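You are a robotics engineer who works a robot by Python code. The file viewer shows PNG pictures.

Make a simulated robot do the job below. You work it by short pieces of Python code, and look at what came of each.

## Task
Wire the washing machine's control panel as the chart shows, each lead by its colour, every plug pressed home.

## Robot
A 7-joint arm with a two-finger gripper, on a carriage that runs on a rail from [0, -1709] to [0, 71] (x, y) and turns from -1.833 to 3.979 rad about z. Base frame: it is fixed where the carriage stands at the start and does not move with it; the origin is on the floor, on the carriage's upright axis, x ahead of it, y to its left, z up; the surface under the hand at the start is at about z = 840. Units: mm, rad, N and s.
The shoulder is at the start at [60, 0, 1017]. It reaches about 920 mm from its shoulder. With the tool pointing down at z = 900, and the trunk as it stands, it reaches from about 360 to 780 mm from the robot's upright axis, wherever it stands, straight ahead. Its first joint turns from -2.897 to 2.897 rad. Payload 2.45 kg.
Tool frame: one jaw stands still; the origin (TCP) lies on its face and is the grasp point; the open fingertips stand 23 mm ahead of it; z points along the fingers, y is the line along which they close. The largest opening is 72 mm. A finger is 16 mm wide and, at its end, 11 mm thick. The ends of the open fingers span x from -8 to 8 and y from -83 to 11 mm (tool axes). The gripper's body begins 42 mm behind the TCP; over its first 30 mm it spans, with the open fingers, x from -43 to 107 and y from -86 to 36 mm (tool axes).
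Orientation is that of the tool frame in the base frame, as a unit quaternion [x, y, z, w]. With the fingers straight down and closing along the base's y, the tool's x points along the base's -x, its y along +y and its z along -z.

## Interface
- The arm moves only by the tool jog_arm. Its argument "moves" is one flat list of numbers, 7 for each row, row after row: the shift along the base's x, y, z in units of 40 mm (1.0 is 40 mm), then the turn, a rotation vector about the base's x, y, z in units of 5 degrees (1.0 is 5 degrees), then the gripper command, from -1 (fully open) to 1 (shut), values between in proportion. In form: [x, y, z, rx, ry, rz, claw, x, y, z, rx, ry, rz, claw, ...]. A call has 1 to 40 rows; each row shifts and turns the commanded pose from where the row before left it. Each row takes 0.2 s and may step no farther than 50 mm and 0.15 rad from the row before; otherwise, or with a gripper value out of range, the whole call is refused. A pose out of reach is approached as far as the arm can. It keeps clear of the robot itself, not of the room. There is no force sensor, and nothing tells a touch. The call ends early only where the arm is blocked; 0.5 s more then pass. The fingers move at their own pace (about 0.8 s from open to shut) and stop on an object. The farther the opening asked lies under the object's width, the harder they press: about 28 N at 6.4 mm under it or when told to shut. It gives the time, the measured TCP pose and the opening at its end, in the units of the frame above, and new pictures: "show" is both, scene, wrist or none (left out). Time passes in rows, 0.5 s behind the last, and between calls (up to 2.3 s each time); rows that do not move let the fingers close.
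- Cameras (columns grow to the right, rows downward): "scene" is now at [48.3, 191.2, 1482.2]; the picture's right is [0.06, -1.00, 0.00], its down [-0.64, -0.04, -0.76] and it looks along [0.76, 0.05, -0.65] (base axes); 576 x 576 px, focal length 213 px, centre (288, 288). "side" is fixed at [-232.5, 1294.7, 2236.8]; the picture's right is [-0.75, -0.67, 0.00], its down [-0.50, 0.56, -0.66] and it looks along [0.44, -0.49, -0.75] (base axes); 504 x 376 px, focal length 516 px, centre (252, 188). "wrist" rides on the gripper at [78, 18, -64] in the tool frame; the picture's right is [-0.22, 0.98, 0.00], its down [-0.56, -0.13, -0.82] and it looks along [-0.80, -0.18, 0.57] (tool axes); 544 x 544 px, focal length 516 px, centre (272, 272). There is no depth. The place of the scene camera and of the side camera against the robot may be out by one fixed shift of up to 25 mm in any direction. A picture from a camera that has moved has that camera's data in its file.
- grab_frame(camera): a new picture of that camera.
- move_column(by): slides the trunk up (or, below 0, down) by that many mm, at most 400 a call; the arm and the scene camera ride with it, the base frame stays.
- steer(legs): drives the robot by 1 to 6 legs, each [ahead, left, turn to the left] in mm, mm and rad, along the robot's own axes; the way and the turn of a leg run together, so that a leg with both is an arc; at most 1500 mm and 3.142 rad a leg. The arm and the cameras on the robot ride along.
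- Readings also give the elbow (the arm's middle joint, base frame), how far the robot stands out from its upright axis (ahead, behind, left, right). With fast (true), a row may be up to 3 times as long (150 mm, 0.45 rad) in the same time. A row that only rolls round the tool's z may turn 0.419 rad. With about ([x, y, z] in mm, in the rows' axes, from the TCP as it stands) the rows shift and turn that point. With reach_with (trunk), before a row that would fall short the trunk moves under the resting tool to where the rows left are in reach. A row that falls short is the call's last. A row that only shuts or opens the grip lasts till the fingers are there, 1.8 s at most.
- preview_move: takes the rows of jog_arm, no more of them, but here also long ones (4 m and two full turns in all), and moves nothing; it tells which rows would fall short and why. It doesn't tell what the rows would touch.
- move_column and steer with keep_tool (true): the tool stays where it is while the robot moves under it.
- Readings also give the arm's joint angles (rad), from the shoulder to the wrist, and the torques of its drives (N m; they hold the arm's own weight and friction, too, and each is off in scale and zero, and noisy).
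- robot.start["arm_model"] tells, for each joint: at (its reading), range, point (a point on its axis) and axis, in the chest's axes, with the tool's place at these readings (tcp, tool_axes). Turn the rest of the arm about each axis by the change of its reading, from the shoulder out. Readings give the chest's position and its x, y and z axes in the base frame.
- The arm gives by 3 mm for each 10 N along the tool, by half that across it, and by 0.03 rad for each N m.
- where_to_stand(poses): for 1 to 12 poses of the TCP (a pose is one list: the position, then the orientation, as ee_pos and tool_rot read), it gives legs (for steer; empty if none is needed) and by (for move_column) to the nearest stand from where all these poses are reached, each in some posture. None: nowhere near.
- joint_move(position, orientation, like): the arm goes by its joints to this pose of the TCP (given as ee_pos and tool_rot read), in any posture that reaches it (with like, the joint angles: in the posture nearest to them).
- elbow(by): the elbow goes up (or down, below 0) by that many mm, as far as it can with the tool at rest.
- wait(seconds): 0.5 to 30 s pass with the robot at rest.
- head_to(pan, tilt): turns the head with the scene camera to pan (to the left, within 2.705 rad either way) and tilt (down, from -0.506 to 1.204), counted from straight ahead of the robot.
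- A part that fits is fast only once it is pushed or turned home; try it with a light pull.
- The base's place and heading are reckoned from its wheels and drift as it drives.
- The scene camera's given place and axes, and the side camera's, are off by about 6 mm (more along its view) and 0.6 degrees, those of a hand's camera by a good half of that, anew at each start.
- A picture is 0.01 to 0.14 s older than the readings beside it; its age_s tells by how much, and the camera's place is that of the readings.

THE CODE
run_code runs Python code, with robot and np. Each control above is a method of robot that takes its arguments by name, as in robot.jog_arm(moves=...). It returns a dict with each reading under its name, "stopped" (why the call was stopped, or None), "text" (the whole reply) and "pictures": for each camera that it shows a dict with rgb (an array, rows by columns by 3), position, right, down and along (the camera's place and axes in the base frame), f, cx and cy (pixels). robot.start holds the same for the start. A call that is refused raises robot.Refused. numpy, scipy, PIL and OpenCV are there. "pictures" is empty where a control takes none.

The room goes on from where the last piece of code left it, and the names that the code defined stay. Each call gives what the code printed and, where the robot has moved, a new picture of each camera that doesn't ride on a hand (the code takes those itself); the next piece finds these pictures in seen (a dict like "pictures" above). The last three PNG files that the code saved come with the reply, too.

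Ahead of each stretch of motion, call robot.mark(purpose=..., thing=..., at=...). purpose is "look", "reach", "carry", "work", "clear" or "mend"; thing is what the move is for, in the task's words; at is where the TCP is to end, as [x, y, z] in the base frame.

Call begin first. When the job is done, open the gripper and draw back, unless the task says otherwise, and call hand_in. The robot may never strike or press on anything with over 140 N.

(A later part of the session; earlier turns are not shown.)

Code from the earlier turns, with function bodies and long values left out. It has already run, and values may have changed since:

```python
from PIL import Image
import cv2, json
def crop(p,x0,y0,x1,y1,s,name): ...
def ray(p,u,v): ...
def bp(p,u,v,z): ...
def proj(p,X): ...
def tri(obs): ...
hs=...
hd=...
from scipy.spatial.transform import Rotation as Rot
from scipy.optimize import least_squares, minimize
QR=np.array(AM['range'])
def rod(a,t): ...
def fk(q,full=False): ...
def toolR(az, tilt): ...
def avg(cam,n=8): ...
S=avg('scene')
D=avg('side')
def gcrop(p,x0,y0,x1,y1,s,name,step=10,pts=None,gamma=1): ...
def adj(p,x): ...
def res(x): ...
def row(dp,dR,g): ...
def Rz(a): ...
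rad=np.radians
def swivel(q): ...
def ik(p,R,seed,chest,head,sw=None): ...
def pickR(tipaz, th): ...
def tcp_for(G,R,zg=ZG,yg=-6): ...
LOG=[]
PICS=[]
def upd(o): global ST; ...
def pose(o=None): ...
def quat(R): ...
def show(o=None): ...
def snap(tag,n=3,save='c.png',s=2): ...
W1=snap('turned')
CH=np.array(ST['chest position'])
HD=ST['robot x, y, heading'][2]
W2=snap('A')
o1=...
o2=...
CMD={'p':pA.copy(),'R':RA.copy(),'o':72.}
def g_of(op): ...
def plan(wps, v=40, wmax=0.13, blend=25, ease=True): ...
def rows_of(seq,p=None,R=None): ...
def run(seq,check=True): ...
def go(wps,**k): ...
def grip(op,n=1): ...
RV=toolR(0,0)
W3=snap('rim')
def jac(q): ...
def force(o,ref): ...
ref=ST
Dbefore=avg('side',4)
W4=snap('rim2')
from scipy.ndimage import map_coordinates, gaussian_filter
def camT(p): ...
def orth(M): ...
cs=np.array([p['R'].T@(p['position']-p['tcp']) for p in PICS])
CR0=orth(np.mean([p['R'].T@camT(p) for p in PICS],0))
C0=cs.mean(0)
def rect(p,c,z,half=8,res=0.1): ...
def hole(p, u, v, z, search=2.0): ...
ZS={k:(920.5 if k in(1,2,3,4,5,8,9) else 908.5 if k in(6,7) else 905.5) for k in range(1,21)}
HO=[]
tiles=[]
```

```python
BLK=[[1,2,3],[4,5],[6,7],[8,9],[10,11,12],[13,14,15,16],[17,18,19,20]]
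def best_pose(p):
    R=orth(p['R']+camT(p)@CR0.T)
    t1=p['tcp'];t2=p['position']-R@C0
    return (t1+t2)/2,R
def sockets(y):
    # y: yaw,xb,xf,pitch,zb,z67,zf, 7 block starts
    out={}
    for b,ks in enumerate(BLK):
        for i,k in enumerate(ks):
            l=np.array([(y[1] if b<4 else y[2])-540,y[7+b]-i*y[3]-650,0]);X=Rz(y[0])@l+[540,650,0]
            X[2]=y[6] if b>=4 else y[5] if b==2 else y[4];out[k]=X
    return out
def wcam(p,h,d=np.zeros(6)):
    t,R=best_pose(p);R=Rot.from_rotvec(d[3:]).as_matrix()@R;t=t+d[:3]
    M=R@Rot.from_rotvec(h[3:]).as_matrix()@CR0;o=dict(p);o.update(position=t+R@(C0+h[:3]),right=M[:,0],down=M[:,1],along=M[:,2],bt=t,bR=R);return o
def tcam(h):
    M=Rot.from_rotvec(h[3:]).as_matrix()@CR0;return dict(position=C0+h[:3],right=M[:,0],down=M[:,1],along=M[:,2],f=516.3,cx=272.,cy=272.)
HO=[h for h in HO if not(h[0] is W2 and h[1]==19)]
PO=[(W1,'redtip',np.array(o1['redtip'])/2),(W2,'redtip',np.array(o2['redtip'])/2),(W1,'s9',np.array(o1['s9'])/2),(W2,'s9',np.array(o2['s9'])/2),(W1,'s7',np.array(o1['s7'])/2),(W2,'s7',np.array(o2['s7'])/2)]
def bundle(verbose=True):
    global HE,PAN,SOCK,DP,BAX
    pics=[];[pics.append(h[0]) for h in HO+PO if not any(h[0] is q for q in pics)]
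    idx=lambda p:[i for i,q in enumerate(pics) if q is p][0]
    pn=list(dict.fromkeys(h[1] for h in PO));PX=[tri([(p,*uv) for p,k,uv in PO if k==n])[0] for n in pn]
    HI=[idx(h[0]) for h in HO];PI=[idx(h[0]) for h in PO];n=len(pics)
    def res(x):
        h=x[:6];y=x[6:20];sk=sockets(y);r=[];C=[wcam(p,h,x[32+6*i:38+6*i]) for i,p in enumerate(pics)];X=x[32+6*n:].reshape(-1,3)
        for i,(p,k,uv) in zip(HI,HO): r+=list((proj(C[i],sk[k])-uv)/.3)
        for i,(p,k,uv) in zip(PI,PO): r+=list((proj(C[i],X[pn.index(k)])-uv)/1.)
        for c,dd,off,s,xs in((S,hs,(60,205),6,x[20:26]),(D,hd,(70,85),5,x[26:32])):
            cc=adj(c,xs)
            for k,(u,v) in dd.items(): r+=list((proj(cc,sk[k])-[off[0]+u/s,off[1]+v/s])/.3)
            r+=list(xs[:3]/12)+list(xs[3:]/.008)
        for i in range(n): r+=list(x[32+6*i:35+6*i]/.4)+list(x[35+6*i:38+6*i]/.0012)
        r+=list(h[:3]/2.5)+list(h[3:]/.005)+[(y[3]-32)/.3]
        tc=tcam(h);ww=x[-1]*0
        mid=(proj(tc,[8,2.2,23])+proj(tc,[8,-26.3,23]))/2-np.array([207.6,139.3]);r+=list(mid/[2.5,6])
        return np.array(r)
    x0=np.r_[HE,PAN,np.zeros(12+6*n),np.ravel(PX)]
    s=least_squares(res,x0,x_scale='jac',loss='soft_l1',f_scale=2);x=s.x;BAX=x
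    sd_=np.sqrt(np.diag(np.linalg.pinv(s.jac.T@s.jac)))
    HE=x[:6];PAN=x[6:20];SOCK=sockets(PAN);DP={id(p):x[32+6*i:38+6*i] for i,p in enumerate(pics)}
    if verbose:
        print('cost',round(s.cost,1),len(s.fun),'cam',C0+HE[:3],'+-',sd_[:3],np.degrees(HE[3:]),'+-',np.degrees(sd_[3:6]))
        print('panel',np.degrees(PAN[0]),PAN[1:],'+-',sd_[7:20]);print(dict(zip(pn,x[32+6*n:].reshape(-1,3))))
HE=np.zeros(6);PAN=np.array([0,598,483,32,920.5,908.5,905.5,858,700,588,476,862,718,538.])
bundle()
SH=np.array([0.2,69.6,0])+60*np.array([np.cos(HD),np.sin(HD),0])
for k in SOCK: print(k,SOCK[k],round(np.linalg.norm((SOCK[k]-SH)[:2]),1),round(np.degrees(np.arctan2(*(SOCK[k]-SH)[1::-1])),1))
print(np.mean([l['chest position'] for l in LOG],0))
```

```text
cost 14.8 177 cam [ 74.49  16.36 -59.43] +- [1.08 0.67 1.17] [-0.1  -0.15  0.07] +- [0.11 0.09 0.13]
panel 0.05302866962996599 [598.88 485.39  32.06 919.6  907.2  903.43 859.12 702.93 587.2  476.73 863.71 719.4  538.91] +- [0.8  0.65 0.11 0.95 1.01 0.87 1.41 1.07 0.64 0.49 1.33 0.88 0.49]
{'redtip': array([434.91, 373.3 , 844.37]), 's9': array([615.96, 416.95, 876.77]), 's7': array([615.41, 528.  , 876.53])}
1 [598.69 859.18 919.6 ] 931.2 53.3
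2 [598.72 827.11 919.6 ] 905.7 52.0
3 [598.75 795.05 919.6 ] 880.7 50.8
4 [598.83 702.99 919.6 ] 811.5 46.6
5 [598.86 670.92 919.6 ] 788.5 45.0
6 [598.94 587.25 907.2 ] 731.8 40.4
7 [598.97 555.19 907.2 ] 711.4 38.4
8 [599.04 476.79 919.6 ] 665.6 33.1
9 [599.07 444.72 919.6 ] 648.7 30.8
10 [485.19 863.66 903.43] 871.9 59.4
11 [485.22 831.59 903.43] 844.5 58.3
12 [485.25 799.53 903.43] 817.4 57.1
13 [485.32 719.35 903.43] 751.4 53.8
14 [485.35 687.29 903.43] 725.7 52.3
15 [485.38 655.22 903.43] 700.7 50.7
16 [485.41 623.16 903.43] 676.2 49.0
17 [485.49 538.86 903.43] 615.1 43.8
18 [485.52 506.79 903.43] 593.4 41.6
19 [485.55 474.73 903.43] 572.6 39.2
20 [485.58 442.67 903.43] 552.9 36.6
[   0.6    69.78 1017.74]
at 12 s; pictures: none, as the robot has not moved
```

```python
TH=rad(83);Gb=np.array([508,302,846.]);Rb=pickR(rad(168),TH)
ph=Gb-Rb@np.array([-8,-12,66])
robot.mark(purpose='clear',thing='control panel',at=[535,412,950])
seq=plan([([535,412,906],RV,24,20),([535,412,952],RV,24),(ph+[0,20,45],Rb,24),(ph,Rb,24)])
robot.mark(purpose='reach',thing='brown lead',at=[float(v) for v in ph])
run(seq)
def sync():
    global HD,CH
    p,R=pose();CMD.update(p=p,R=R);HD=ST['robot x, y, heading'][2];CH=np.array(ST['chest position'])
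d=6
o=upd(robot.steer(legs=[[d*np.sin(HD),d*np.cos(HD),0],[0,0,0.12]],keep_tool=True));print(o['text'])
o=upd(robot.move_column(by=-43,keep_tool=True));print(o['text']);sync()
W6=snap('hover_brownL')
```

```text
t 14.5 pos [522.3, 287.0, 909.7] err [ 1.16  0.06 -0.83] [-0.02  0.27 -0.08] open 24.1 q [ 1.16  1.04  1.16  1.73  2.61 -1.38  1.7 ] sw 53 chestz 1016.7 
t: 16.5
ee_pos: [523.3, 284.2, 909.1]
tool_rot: [0.993, -0.105, -0.059, -0.006]
opening: 24.1
joint angles: [1.285, 1.038, 1.147, 1.719, 2.609, -1.375, 1.672]
joint torques: [-0.06, -24.15, 8.32, -3.76, 0.1, 0.15, -0.01]
elbow: [383.7, 24.0, 1209.7]
trunk travel left (down, up): [-501.0, 89.0]
robot x, y, heading: [0.2, 67.2, 0.923]
stands out: [571.0, 1660.0, 229.0, 1294.0]
chest position: [-0.2, 67.4, 1017.3]
chest axes: [[0.6018, 0.7986, 0.0001], [-0.7986, 0.6018, 0.0], [0.0, -0.0001, 1.0]]
head pan, tilt: [0.061, 0.702]
t: 17.9
ee_pos: [523.4, 284.2, 909.4]
tool_rot: [0.993, -0.105, -0.059, -0.006]
opening: 24.1
joint angles: [1.299, 0.972, 1.183, 1.688, 2.71, -1.449, 1.656]
joint torques: [0.01, -23.49, 7.7, -4.54, 0.12, 0.05, -0.1]
elbow: [371.5, 25.2, 1192.9]
trunk travel left (down, up): [-458.0, 132.0]
robot x, y, heading: [0.2, 67.2, 0.923]
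stands out: [571.0, 1660.0, 229.0, 1294.0]
chest position: [-0.3, 68.0, 975.5]
chest axes: [[0.6019, 0.7986, 0.0], [-0.7986, 0.6019, 0.0], [0.0, 0.0, 1.0]]
head pan, tilt: [0.061, 0.702]
at 18 s; pictures: scene, side, c.png
```

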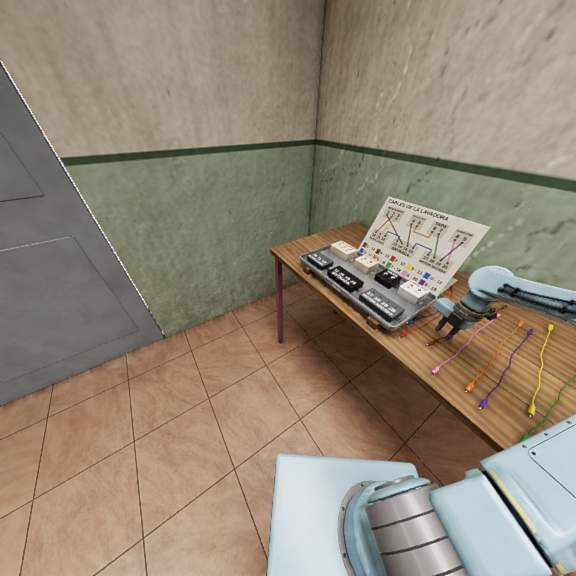

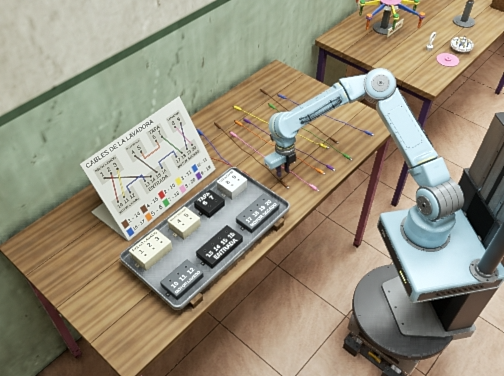

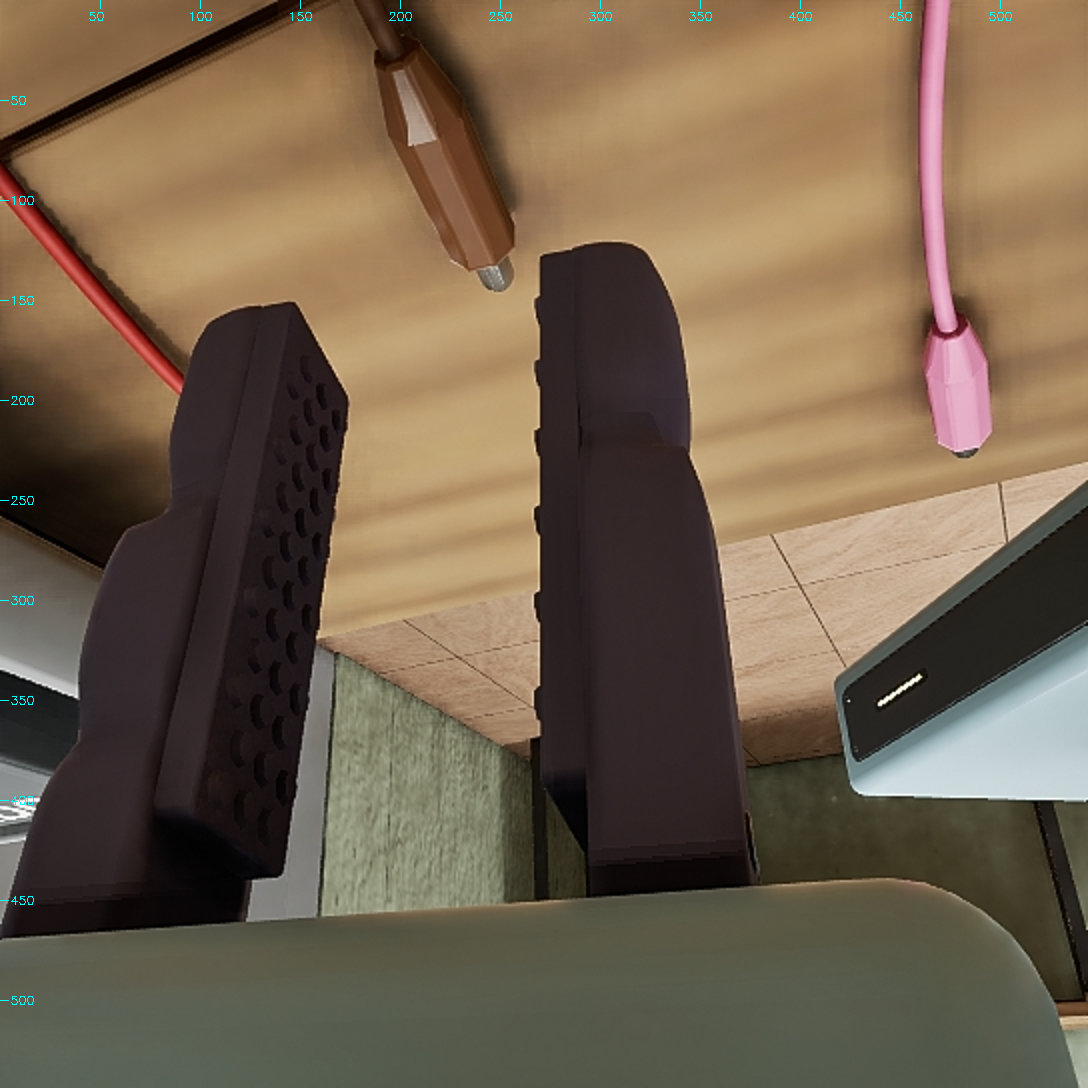

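```python
D1=avg('side',6)
d=20
o=upd(robot.steer(legs=[[d*np.sin(HD),d*np.cos(HD),0]],keep_tool=True));print(o['text']);sync()
D2=avg('side',6)
Image.fromarray(np.hstack([gcrop(p,335,315,415,376,7,None) for p in (Dbefore,D1,D2)])).save('a.png')
W7=snap('hover_brownL2')
```

```text
t: 18.7
ee_pos: [523.5, 284.2, 909.1]
tool_rot: [0.993, -0.105, -0.059, -0.005]
opening: 24.1
joint angles: [1.297, 0.974, 1.183, 1.688, 2.709, -1.449, 1.658]
joint torques: [0.36, -23.43, 8.03, -4.82, 0.18, 0.08, -0.04]
elbow: [371.5, 25.2, 1192.9]
trunk travel left (down, up): [-458.0, 132.0]
robot x, y, heading: [0.2, 67.2, 0.923]
stands out: [571.0, 1660.0, 229.0, 1294.0]
chest position: [-0.3, 68.0, 975.5]
chest axes: [[0.6019, 0.7986, 0.0], [-0.7986, 0.6019, 0.0], [0.0, 0.0, 1.0]]
head pan, tilt: [0.061, 0.702]
cut short: leg 1
at 19 s; pictures: scene, side, a.png, c.png
```

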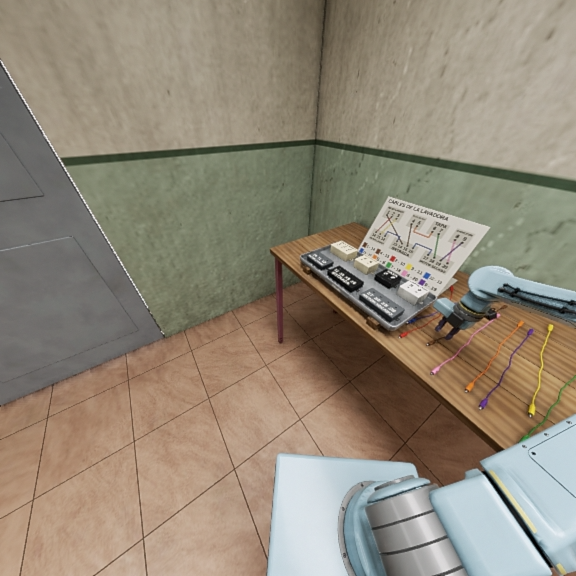

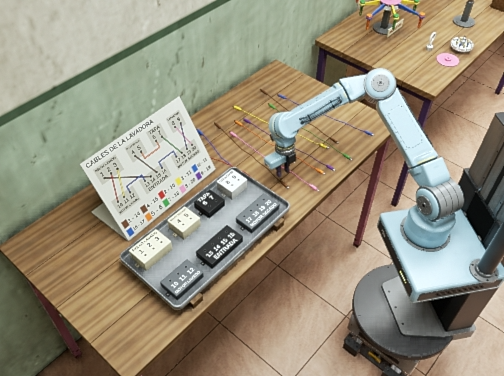

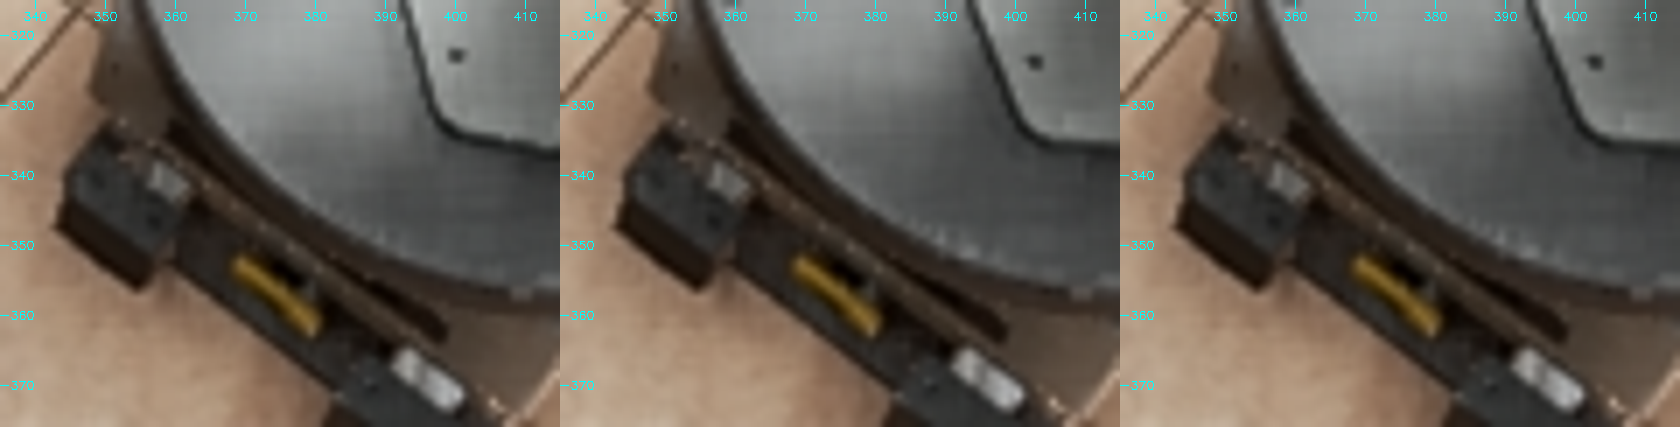

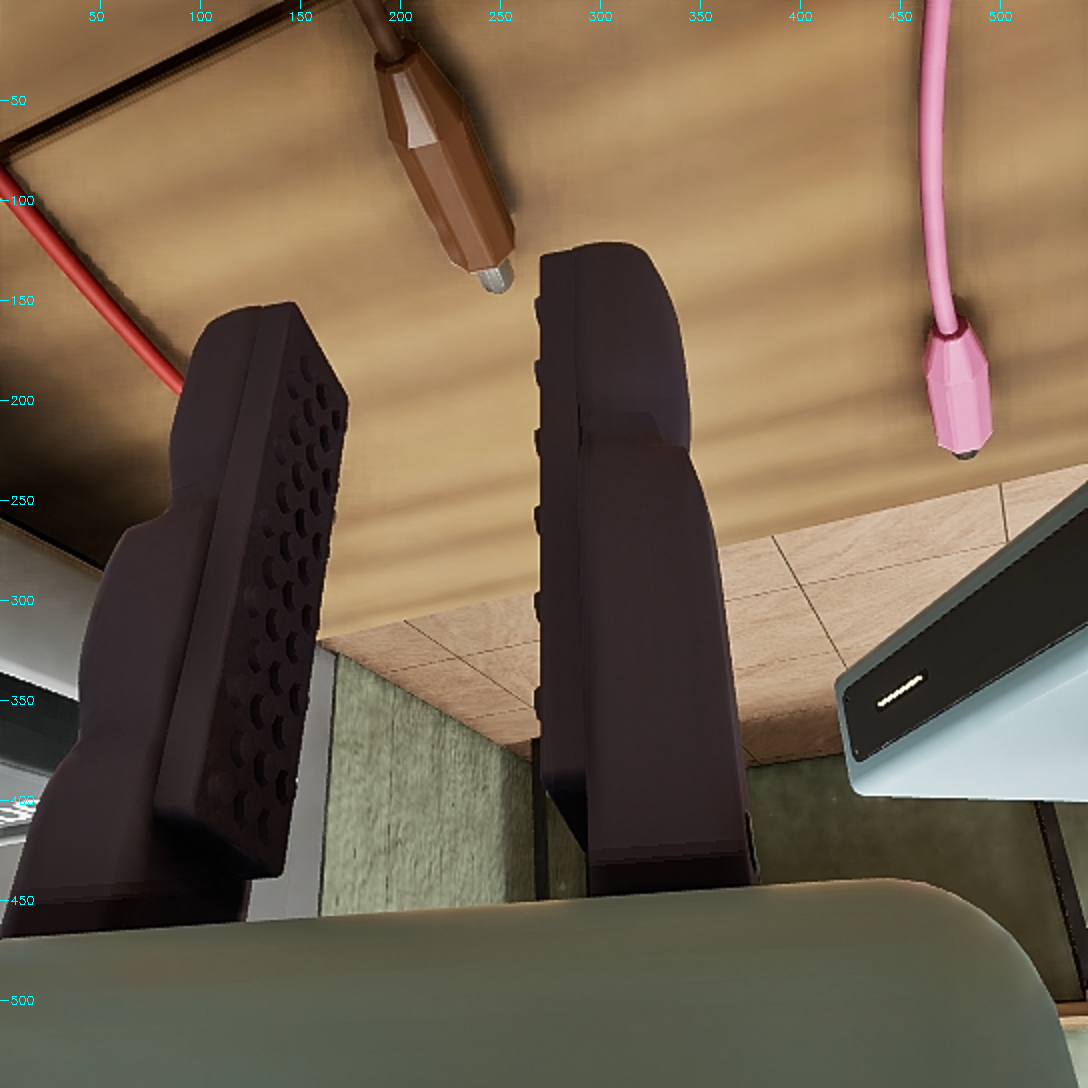

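```python
a,b=[p['rgb'][318:372,345:400].astype(np.float32).mean(2) for p in (Dbefore,D2)]
m=np.zeros_like(a,np.uint8);cv2.fillPoly(m,[np.array([[3,2],[9,2],[14,14],[50,42],[46,48],[3,13]])],1)
print(cv2.findTransformECC(a,b,np.eye(2,3,dtype=np.float32),cv2.MOTION_TRANSLATION,(3,100,1e-6),m,1))
gcrop(W7,165,0,285,160,7,'a.png',step=10,gamma=.7)
gcrop(W7,440,140,520,240,9,'b.png',step=10)
c7=wcam(W7,HE)
print(bp(c7,196.5,30,846),bp(c7,249,143,846))
```

```text
(0.9907518256269293, array([[ 1.  ,  0.  , -0.01],
       [ 0.  ,  1.  ,  0.01]], dtype=float32))
[528.26 300.08 846.  ] [486.63 306.66 846.  ]
at 19 s; pictures: a.png, b.png
```

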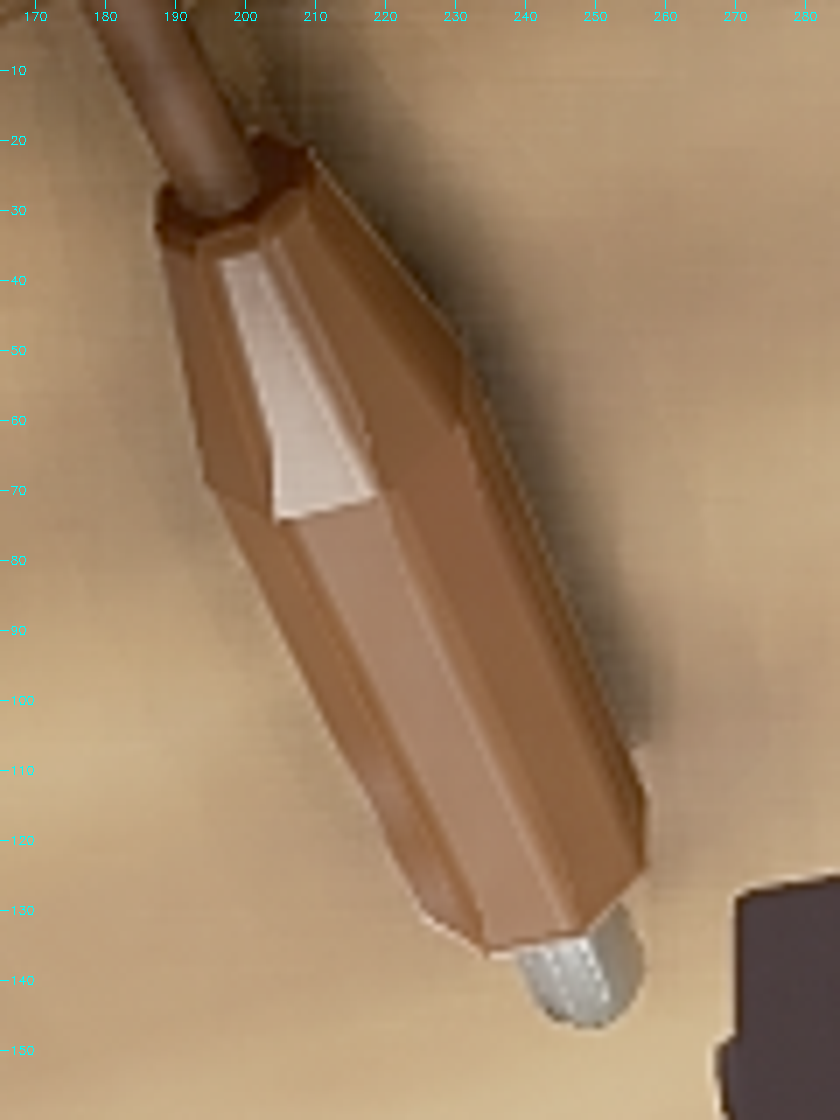

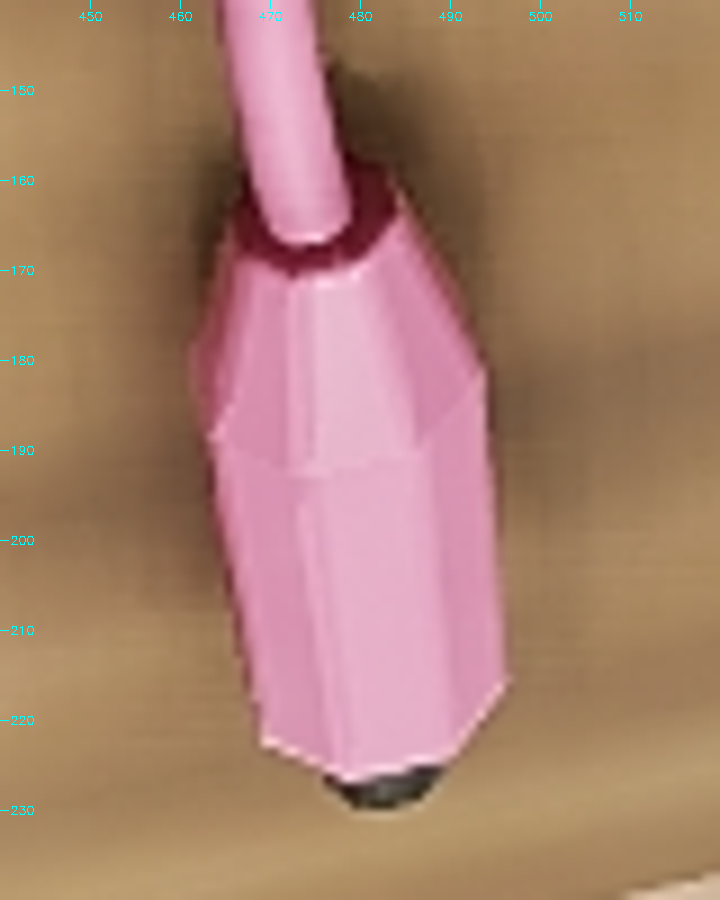

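```python
from scipy.spatial import ConvexHull
def pverts(O,a,up,dim):
    r,L1,L2,r2=dim[:4];l=np.cross(up,a);an=rad(22.5+45*np.arange(8));ring=(np.outer(np.cos(an),l)+np.outer(np.sin(an),up))/np.cos(rad(22.5))
    return np.vstack([O+ring*r,O-a*L1+ring*r,O-a*(L1+L2)+ring*r2])
Z=np.array([0,0,1.])
def hdir(az): return np.array([np.cos(az),np.sin(az),0])
# image left = plug's right when seen from behind & upside down; try both orders
clk={0:[(420,910),(487,955),(582,935),(648,868),(645,800)],1:[(205,483),(277,521),(378,497),(462,425),(463,352)],2:[(157,228),(197,255),(262,243),(313,195),(305,148)]}
for order in ([0,1,2,3,4],[3,2,1,0,7]):
    def f(x):
        V=pverts(np.array([x[0],x[1],846]),hdir(x[2]),Z,x[3:7]);r=[]
        for j in clk:
            for i,(u,v) in zip(order,clk[j]): r+=list(proj(c7,V[8*j+i])-[165+u/7,v/7])
        r+=list(proj(c7,np.array([x[0],x[1],846])+hdir(x[2])*x[7])-[165+587/7,975/7])
        return r
    s=least_squares(f,[496,305,rad(171),5.5,22,10,3,7]);print(order,s.cost,s.x,np.degrees(s.x[2]))
print('pin radius',7.9/516.3*((np.array([489,306,846])-c7['position'])@c7['along']))
```

```text
[0, 1, 2, 3, 4] 929.4158400278534 [491.89 306.06   2.98  -3.45  24.45  11.25  -2.21   3.87] 170.9948011396003
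[3, 2, 1, 0, 7] 3.3242845476704757 [495.67 304.74   2.98   4.99  23.62   9.83   2.85   7.62] 170.6678063290373
pin radius 2.4643187946964207
at 19 s; pictures: none, as the robot has not moved
```

```python
DIM=[5.0,24,10,2.9]
FIX=np.array([(267,127),(300,119),(327,122),(345,190),(347,226),(362,270),(383,445),(544,445),(544,544),(0,544),(0,466),(293,446),(267,395)])
def occl(opening):
    m=np.zeros((544,544),np.uint8);cv2.fillPoly(m,[FIX.astype(np.int32)],1)
    tc=tcam(HE);y=-opening-.3
    pts=np.array([[x,yy,z] for x in(-8.5,8.5) for yy in(y,y-14) for z in(24.5,-35)])
    uv=proj(tc,pts);cv2.fillConvexPoly(m,uv[ConvexHull(uv).vertices].astype(np.int32),1)
    return cv2.dilate(m,np.ones((5,5),np.uint8))
def outline(cam,O,a,up,n=90):
    uv=proj(cam,pverts(O,a,up,DIM));h=uv[ConvexHull(uv).vertices];e=np.roll(h,-1,0)-h;L=np.linalg.norm(e,axis=1);cl=np.r_[0,np.cumsum(L)]
    t=(np.arange(n)+.5)/n*cl[-1];i=np.searchsorted(cl,t)-1
    return h[i]+e[i]*((t-cl[i])/L[i])[:,None],np.stack([e[i,1],-e[i,0]],1)/L[i,None]
def feat(p):
    im=p['rgb'].astype(float);s=im.sum(2,keepdims=True)+30
    return np.concatenate([np.sqrt(im)*6,400*im/s],2)
def escore(F,mask,cam,O,a,up,d):
    uv,n=outline(cam,O,a,up);ok=(uv>2).all(1)&(uv<541).all(1)
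    ui=np.clip(uv.astype(int),0,543);ok&=mask[ui[:,1],ui[:,0]]==0
    A=cv2.remap(F,(uv+n*d-.5).astype(np.float32)[None],None,cv2.INTER_LINEAR) if F.shape[2]<=4 else None
    def smp(q): return np.stack([map_coordinates(F[...,k],[q[:,1]-.5,q[:,0]-.5],order=1,mode='nearest') for k in range(F.shape[2])],1)
    g=np.linalg.norm(smp(uv+n*d)-smp(uv-n*d),axis=1)
    return (np.sqrt(g+4)-2)[ok].sum()/max(ok.sum(),35)
def fit_plug(p,cam,par,x0,steps,mask=None):
    mask=occl(p['st']['opening'] if 'st' in p else 72) if mask is None else mask;F0=feat(p);x=np.array(x0,float)
    for sg,d,k in((2.5,3,1),(1.0,1.5,.4),(.5,.9,.15)):
        F=np.ascontiguousarray(gaussian_filter(F0,(sg,sg,0)))
        r=minimize(lambda x:-escore(F,mask,cam,*par(x),d),x,method='Nelder-Mead',options=dict(initial_simplex=np.vstack([x,x+np.diag(steps)*k]),xatol=.005,fatol=.002));x=r.x
    return x,-r.fun
def draw_plug(p,cam,O,a,up,name='a.png',size=100,s=4.5,extra=None):
    c=proj(cam,O-a*12);x0,y0=int(c[0]-size),int(c[1]-size);im=gcrop(p,x0,y0,x0+2*size,y0+2*size,s,None,step=20,gamma=.75)
    uv,_=outline(cam,O,a,up,70)
    for u,v in uv: cv2.circle(im,(int((u-x0)*s),int((v-y0)*s)),1,(0,255,0),-1)
    t=proj(cam,O+a*7.5);rr=2.5*516.3/((O+a*7.5-cam['position'])@cam['along']);cv2.circle(im,(int((t[0]-x0)*s),int((t[1]-y0)*s)),int(rr*s),(0,255,255),1)
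    if extra is not None:
        for u,v in extra: cv2.drawMarker(im,(int((u-x0)*s),int((v-y0)*s)),(255,0,255),cv2.MARKER_CROSS,11,1)
    if name: Image.fromarray(im).save(name)
    return im
def lying(z): return lambda x:(np.array([x[0],x[1],z]),hdir(rad(x[2])),Z)
ZP=845.
xp,sc_=fit_plug(W7,c7,lying(ZP),[495,304.7,170.7],[1,1,3]);print(xp,sc_)
draw_plug(W7,c7,*lying(ZP)(xp),'a.png')
def grasp_pose(xp,z,th,sg=19,zg=20.5,gap=2.5):
    a=hdir(rad(xp[2]));R=pickR(rad(xp[2]),th);G=np.array([xp[0],xp[1],z])-a*sg
    return G-R@np.array([0,-4.5-gap,zg]),R
pg,Rg=grasp_pose(xp,ZP,TH);print(pg)
robot.mark(purpose='reach',thing='brown lead',at=[float(v) for v in pg])
go([(pg+[0,0,14],Rg,20,25),(pg,Rg,20,10)])
W8=snap('at_brownL');c8=wcam(W8,HE)
for z in (843,845,847):
    xa,sa=fit_plug(W7,c7,lying(z),xp+[z-845,0,0],[1,1,3]);xb,sb=fit_plug(W8,c8,lying(z),xp+[z-845,0,0],[1,1,3]);print(z,xa,round(sa,2),xb,round(sb,2))
xb,sb=fit_plug(W8,c8,lying(ZP),xp,[1,1,3]);draw_plug(W8,c8,*lying(ZP)(xb),'b.png');None
```

```text
[494.54 305.16 170.75] 4.143672486844483
[514.63 294.79 865.35]
t 20.0 pos [512.8, 294.5, 866.2] err [-1.83 -0.29  0.85] [-0.11  0.03 -0.05] open 20.0 q [ 1.27  1.04  1.16  1.74  2.6  -1.38  1.66] sw 53 chestz 975.4 
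843 [492.94 305.99 171.24] 4.08 [490.   307.35 169.06] 3.74
845 [494.54 305.16 170.74] 4.14 [493.38 305.7  171.02] 4.51
847 [496.53 304.25 170.18] 3.73 [495.03 304.55 171.53] 4.54
at 20 s; pictures: scene, side, a.png, c.png, b.png
```

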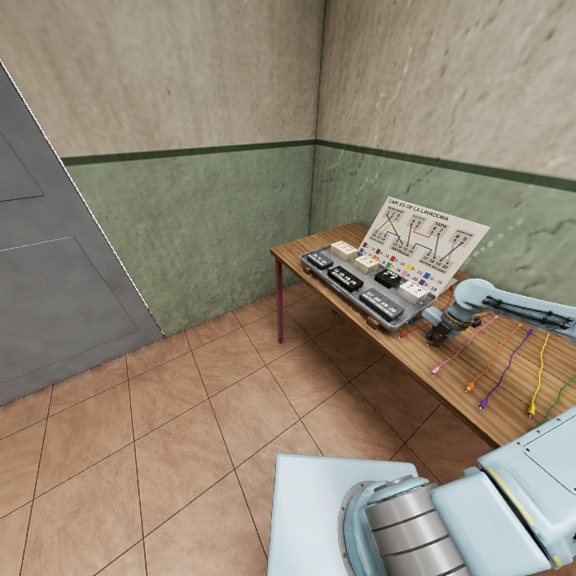

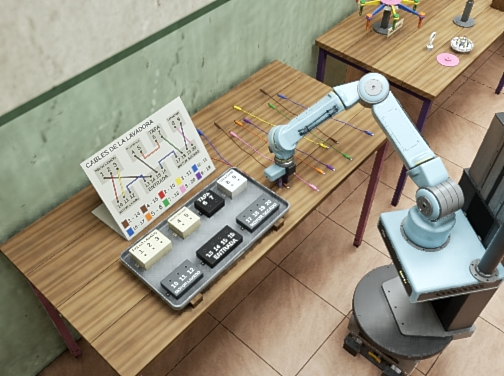

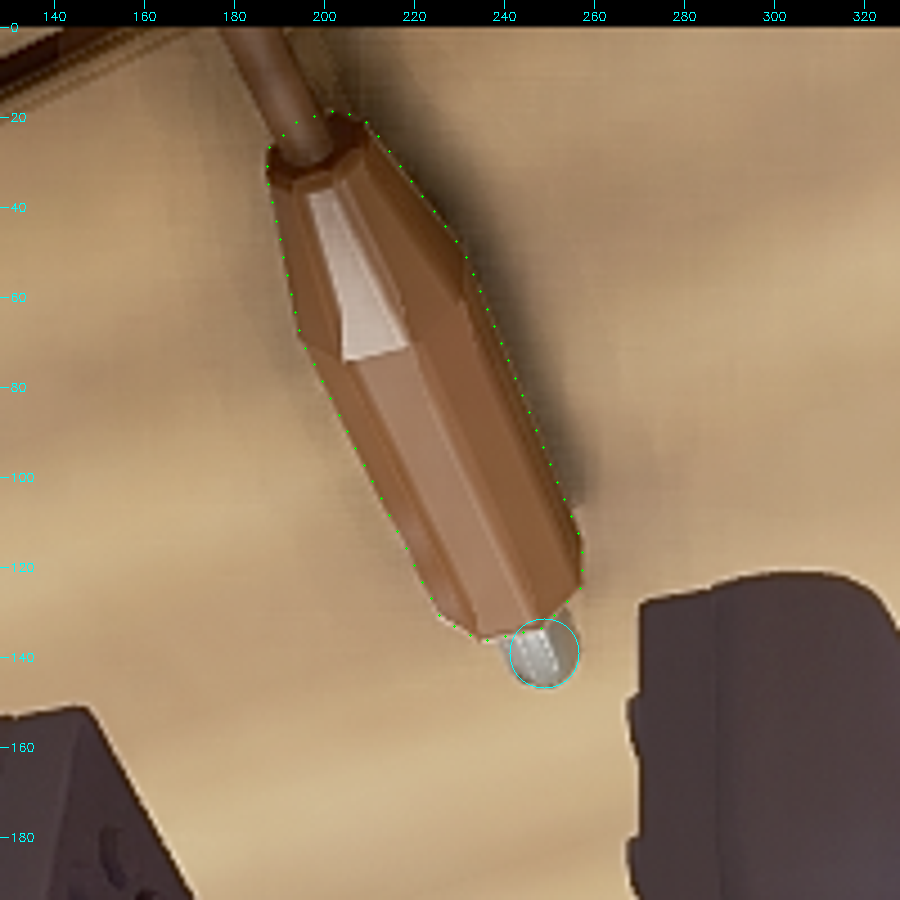

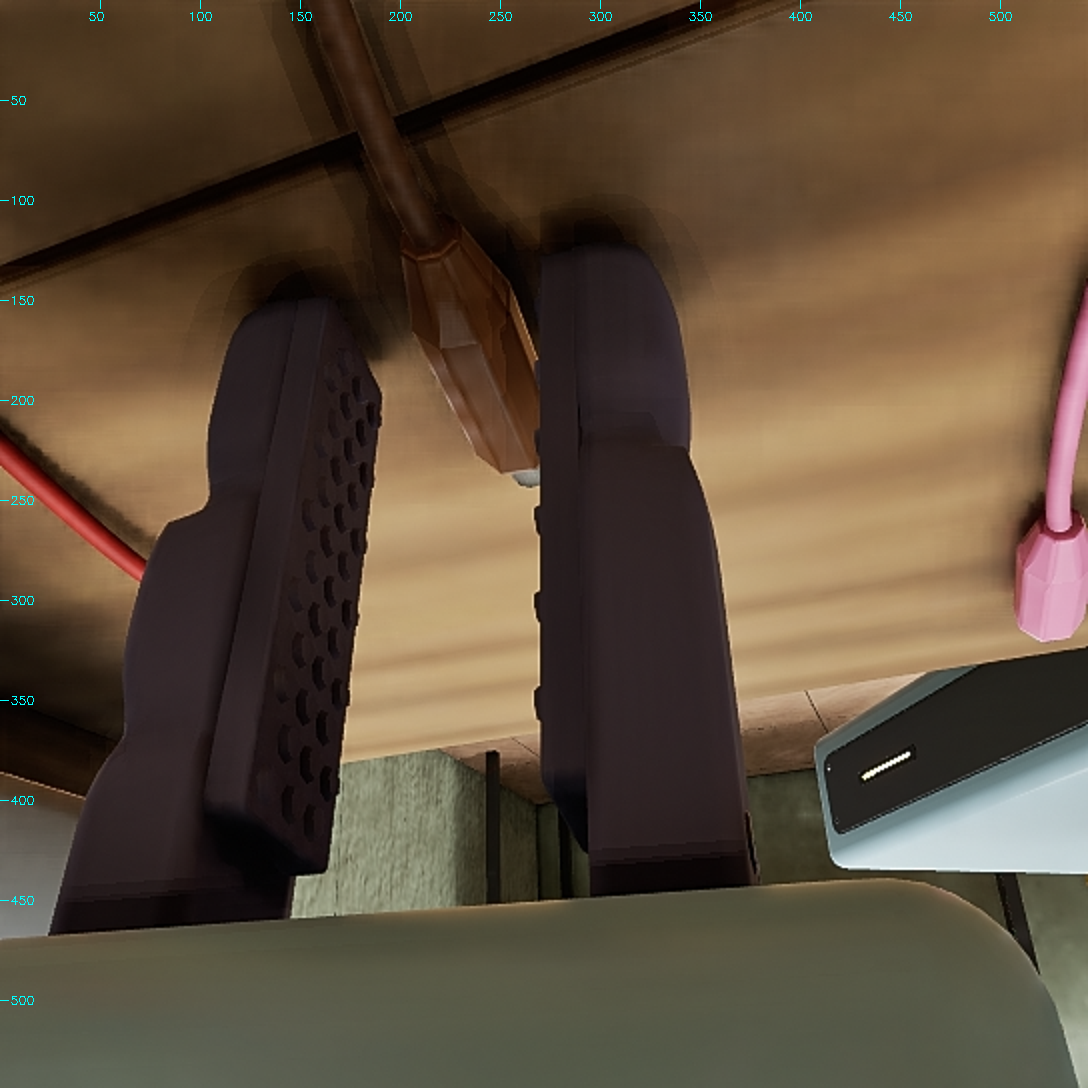

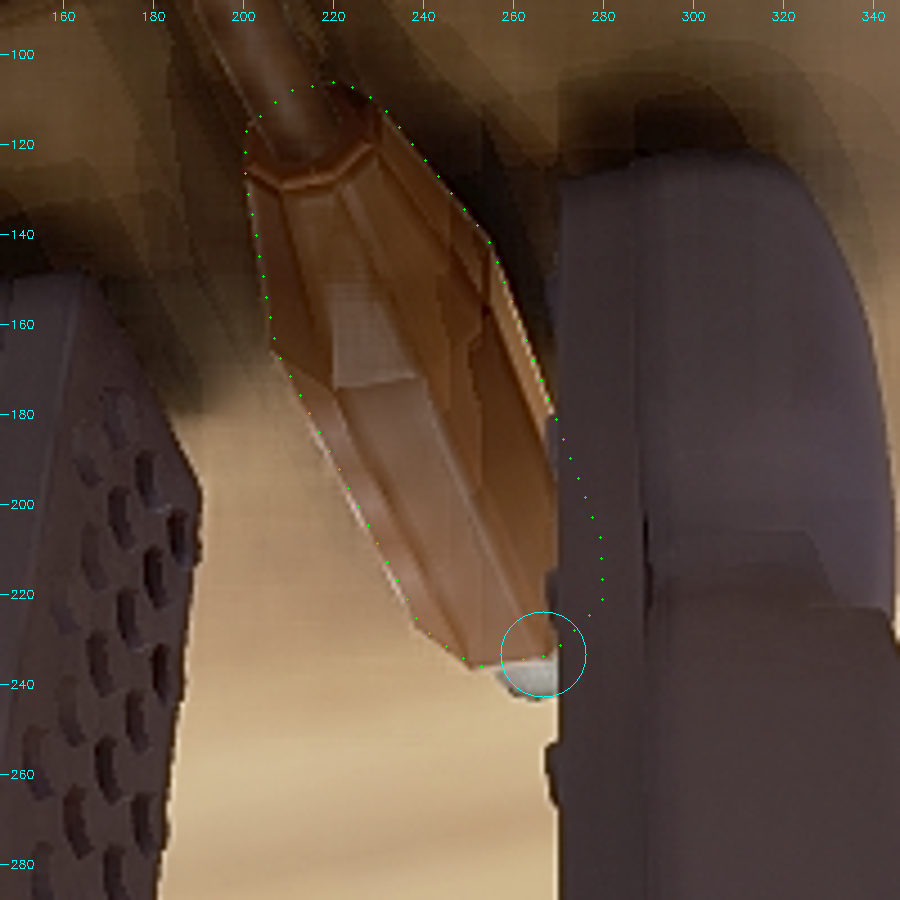

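```python
def in_tool(cam,O,a): return cam['bR'].T@(O-cam['bt']),cam['bR'].T@a
for z in (844,845,846):
    xb,sb=fit_plug(W8,c8,lying(z),[493.4+(z-845),305.7,171],[.5,.5,1]);O,a,_=lying(z)(xb);Ot,at=in_tool(c8,O,a);print(z,round(sb,2),Ot,at,'grasp pt',Ot-at*19)
print(c8['bt'],CMD['p'])
pc=CMD['p']+Rg@np.array([0,-1.8,0])+[0.5,0,0]
run([(pc,Rg,13),(pc,Rg,0),(pc,Rg,0)],check=False)
W9=snap('held_brownL');c9=wcam(W9,HE)
def held(x): # in tool axes: front-face centre x,y,z and angle
    th=rad(x[3]);return np.array(x[:3]),np.array([-np.sin(th),0,np.cos(th)]),np.array([-np.cos(th),0,-np.sin(th)])
TC=tcam(HE)
xh,sh=fit_plug(W9,TC,held,[-19,-4.5,23,83],[1,.5,1,2]);print(xh,sh);draw_plug(W9,TC,*held(xh),'b.png');None
```

```text
844 4.07 [-19.5   -7.76  24.51] [-0.99 -0.    0.12] grasp pt [-0.64 -7.67 22.2 ]
845 4.51 [-18.2   -7.27  23.34] [-0.99  0.01  0.12] grasp pt [ 0.65 -7.38 21.03]
846 4.65 [-17.18  -6.84  22.21] [-0.99  0.01  0.12] grasp pt [ 1.68 -7.06 19.9 ]
[512.84 295.17 865.97] [514.63 294.79 865.35]
t 21.0 pos [513.3, 297.3, 865.3] err [-2.12  0.73 -0.05] [-0.11  0.03 -0.05] open 9.1 q [ 1.26  1.04  1.16  1.74  2.6  -1.38  1.66] sw 53 chestz 975.4 
[-17.77  -4.07  22.78  83.39] 4.726090365336901
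at 21 s; pictures: scene, side, c.png, b.png
```

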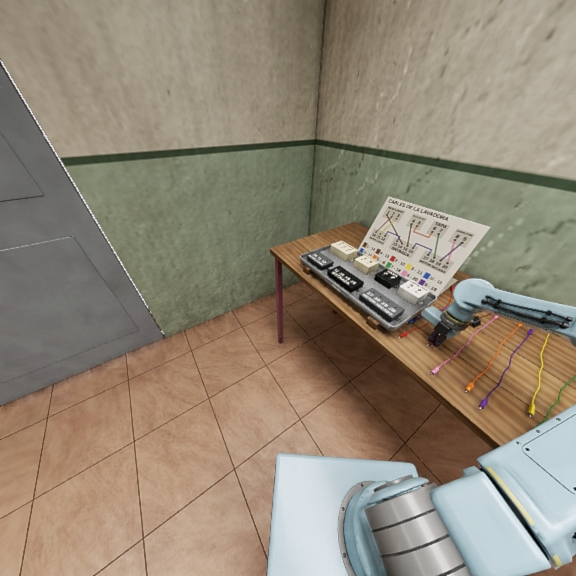

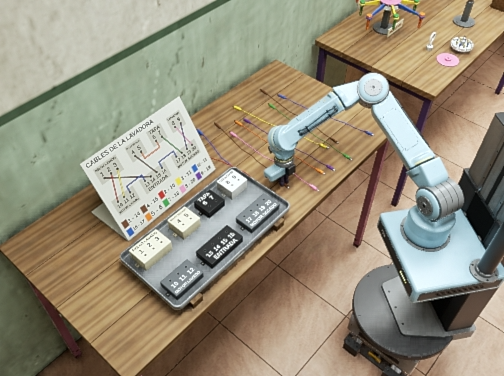

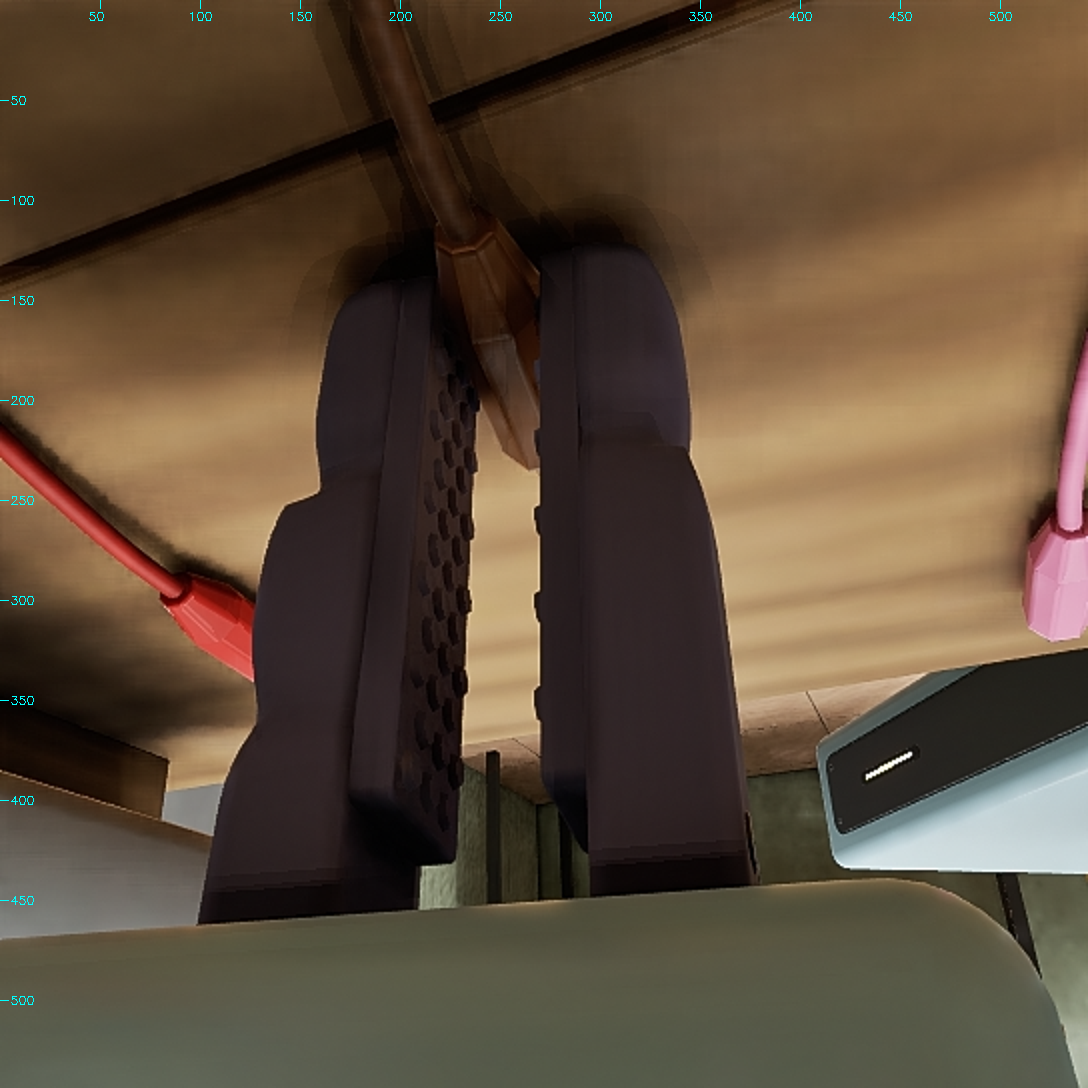

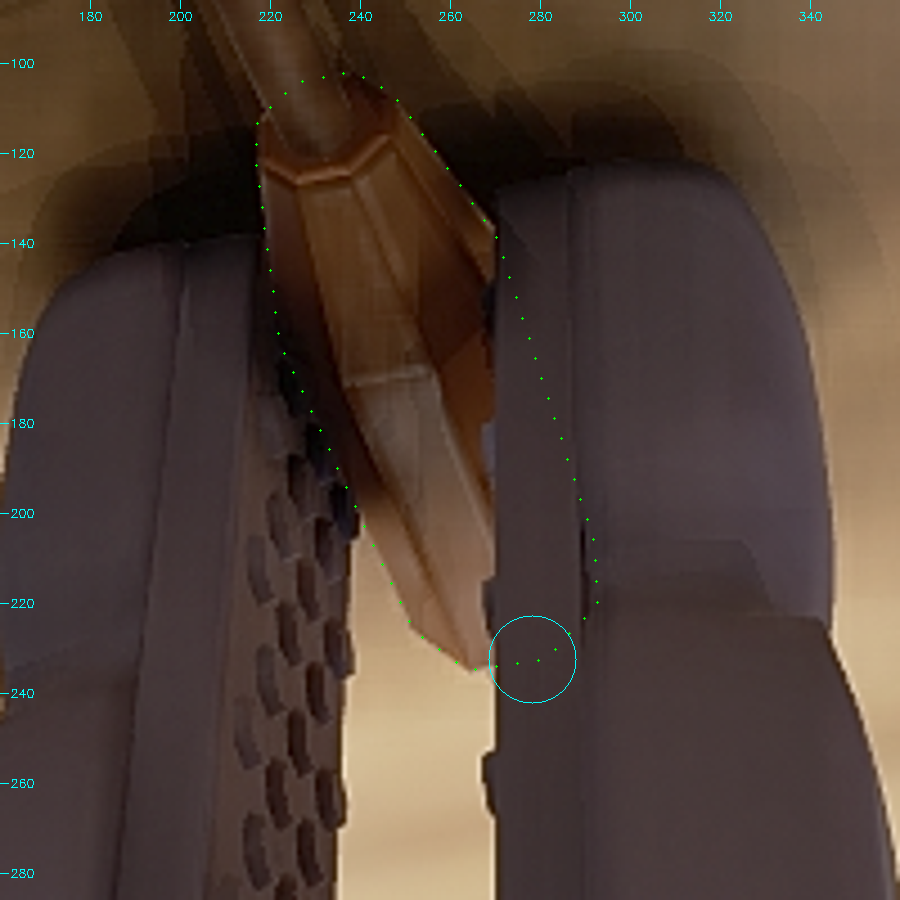

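```python
CMD['p']=CMD['p']+np.array([-1.8,.3,.3])
def simq(seq,every=1,pr=True):
    q=np.array(ST['joint angles']);sw=swivel(q);out=[]
    for i,(p,R,op) in enumerate(seq):
        q2,e=ik(p,R,q,np.array(ST['chest position']),HD,sw);dq=np.abs(q2-q).max();q=q2;out.append(q)
        if pr and (i%every==0 or i==len(seq)-1): print(i,p,q,round(e,1),round(dq,2),'LIM' if ((q<QR[:,0])|(q>QR[:,1])).any() else '')
    return out
p0=CMD['p'].copy();R0_=CMD['R'].copy()
seq=plan([(p0+[5,0,40],R0_,0,25),([590,285,1080],toolR(rad(5),rad(30)),0),([625,285,1240],toolR(rad(25),rad(70)),0),([600,320,1330],toolR(rad(35),rad(83)),0,30)],v=42)
simq(seq,2);print(robot.preview_move(moves=rows_of(seq))['text'])
```

```text
0 [515.1  296.87 877.49] [ 1.26  1.03  1.17  1.72  2.63 -1.4   1.66] 0.0 0.03 
2 [529.02 295.14 931.06] [ 1.29  0.95  1.24  1.69  2.64 -1.46  1.64] 0.0 0.05 
4 [554.68 290.87 993.73] [ 1.34  0.87  1.33  1.68  2.49 -1.44  1.58] 0.0 0.07 
6 [ 580.34  286.61 1056.4 ] [ 1.4   0.81  1.41  1.66  2.33 -1.38  1.5 ] 0.0 0.08 
8 [ 596.97  285.   1111.85] [ 1.47  0.76  1.49  1.66  2.16 -1.23  1.4 ] 0.0 0.1 
10 [ 608.14  285.   1162.94] [ 1.56  0.73  1.56  1.68  1.97 -1.01  1.31] 0.0 0.11 
12 [ 619.32  285.   1214.03] [ 1.64  0.7   1.6   1.68  1.77 -0.78  1.24] 0.0 0.12 
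14 [ 617.94  294.88 1265.4 ] [ 1.67  0.68  1.64  1.65  1.63 -0.58  1.2 ] 0.0 0.07 
16 [ 603.59  314.98 1317.08] [ 1.69  0.65  1.68  1.6   1.59 -0.44  1.15] 0.0 0.07 
17 [ 600.  320. 1330.] [ 1.68  0.65  1.69  1.58  1.58 -0.4   1.13] 0.0 0.04 
every row is in reach
at 21 s; pictures: scene, side
```

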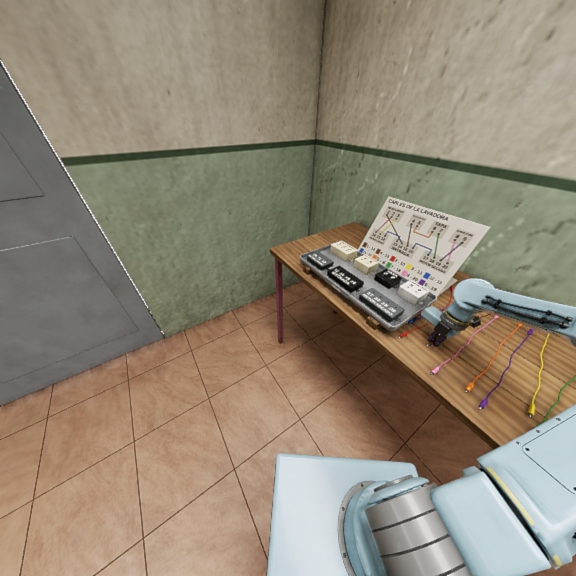

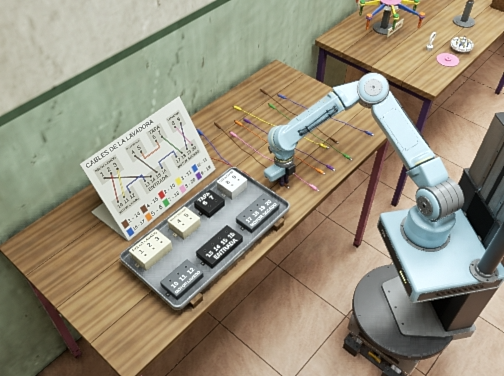

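```python
robot.mark(purpose='carry',thing='brown lead',at=[600,320,1330])
run(seq)
W10=snap('up_brownL')
def views(box_s=(300,120,560,380),box_d=(130,0,400,260),s=4):
    global Sn,Dn
    Sn=avg('scene',2);Dn=avg('side',2)
    gcrop(Sn,*box_s,s,'a.png',step=20);gcrop(Dn,*box_d,s,'b.png',step=20)
views()
```

```text
t 25.1 pos [599.8, 321.7, 1329.1] err [-0.2  1.7 -0.9] [ 0.09  0.25 -0.07] open 9.1 q [ 1.62  0.85  1.9   1.58  1.53 -0.71  1.13] sw 72 chestz 975.8
at 28 s; pictures: scene, side, c.png, a.png, b.png
```

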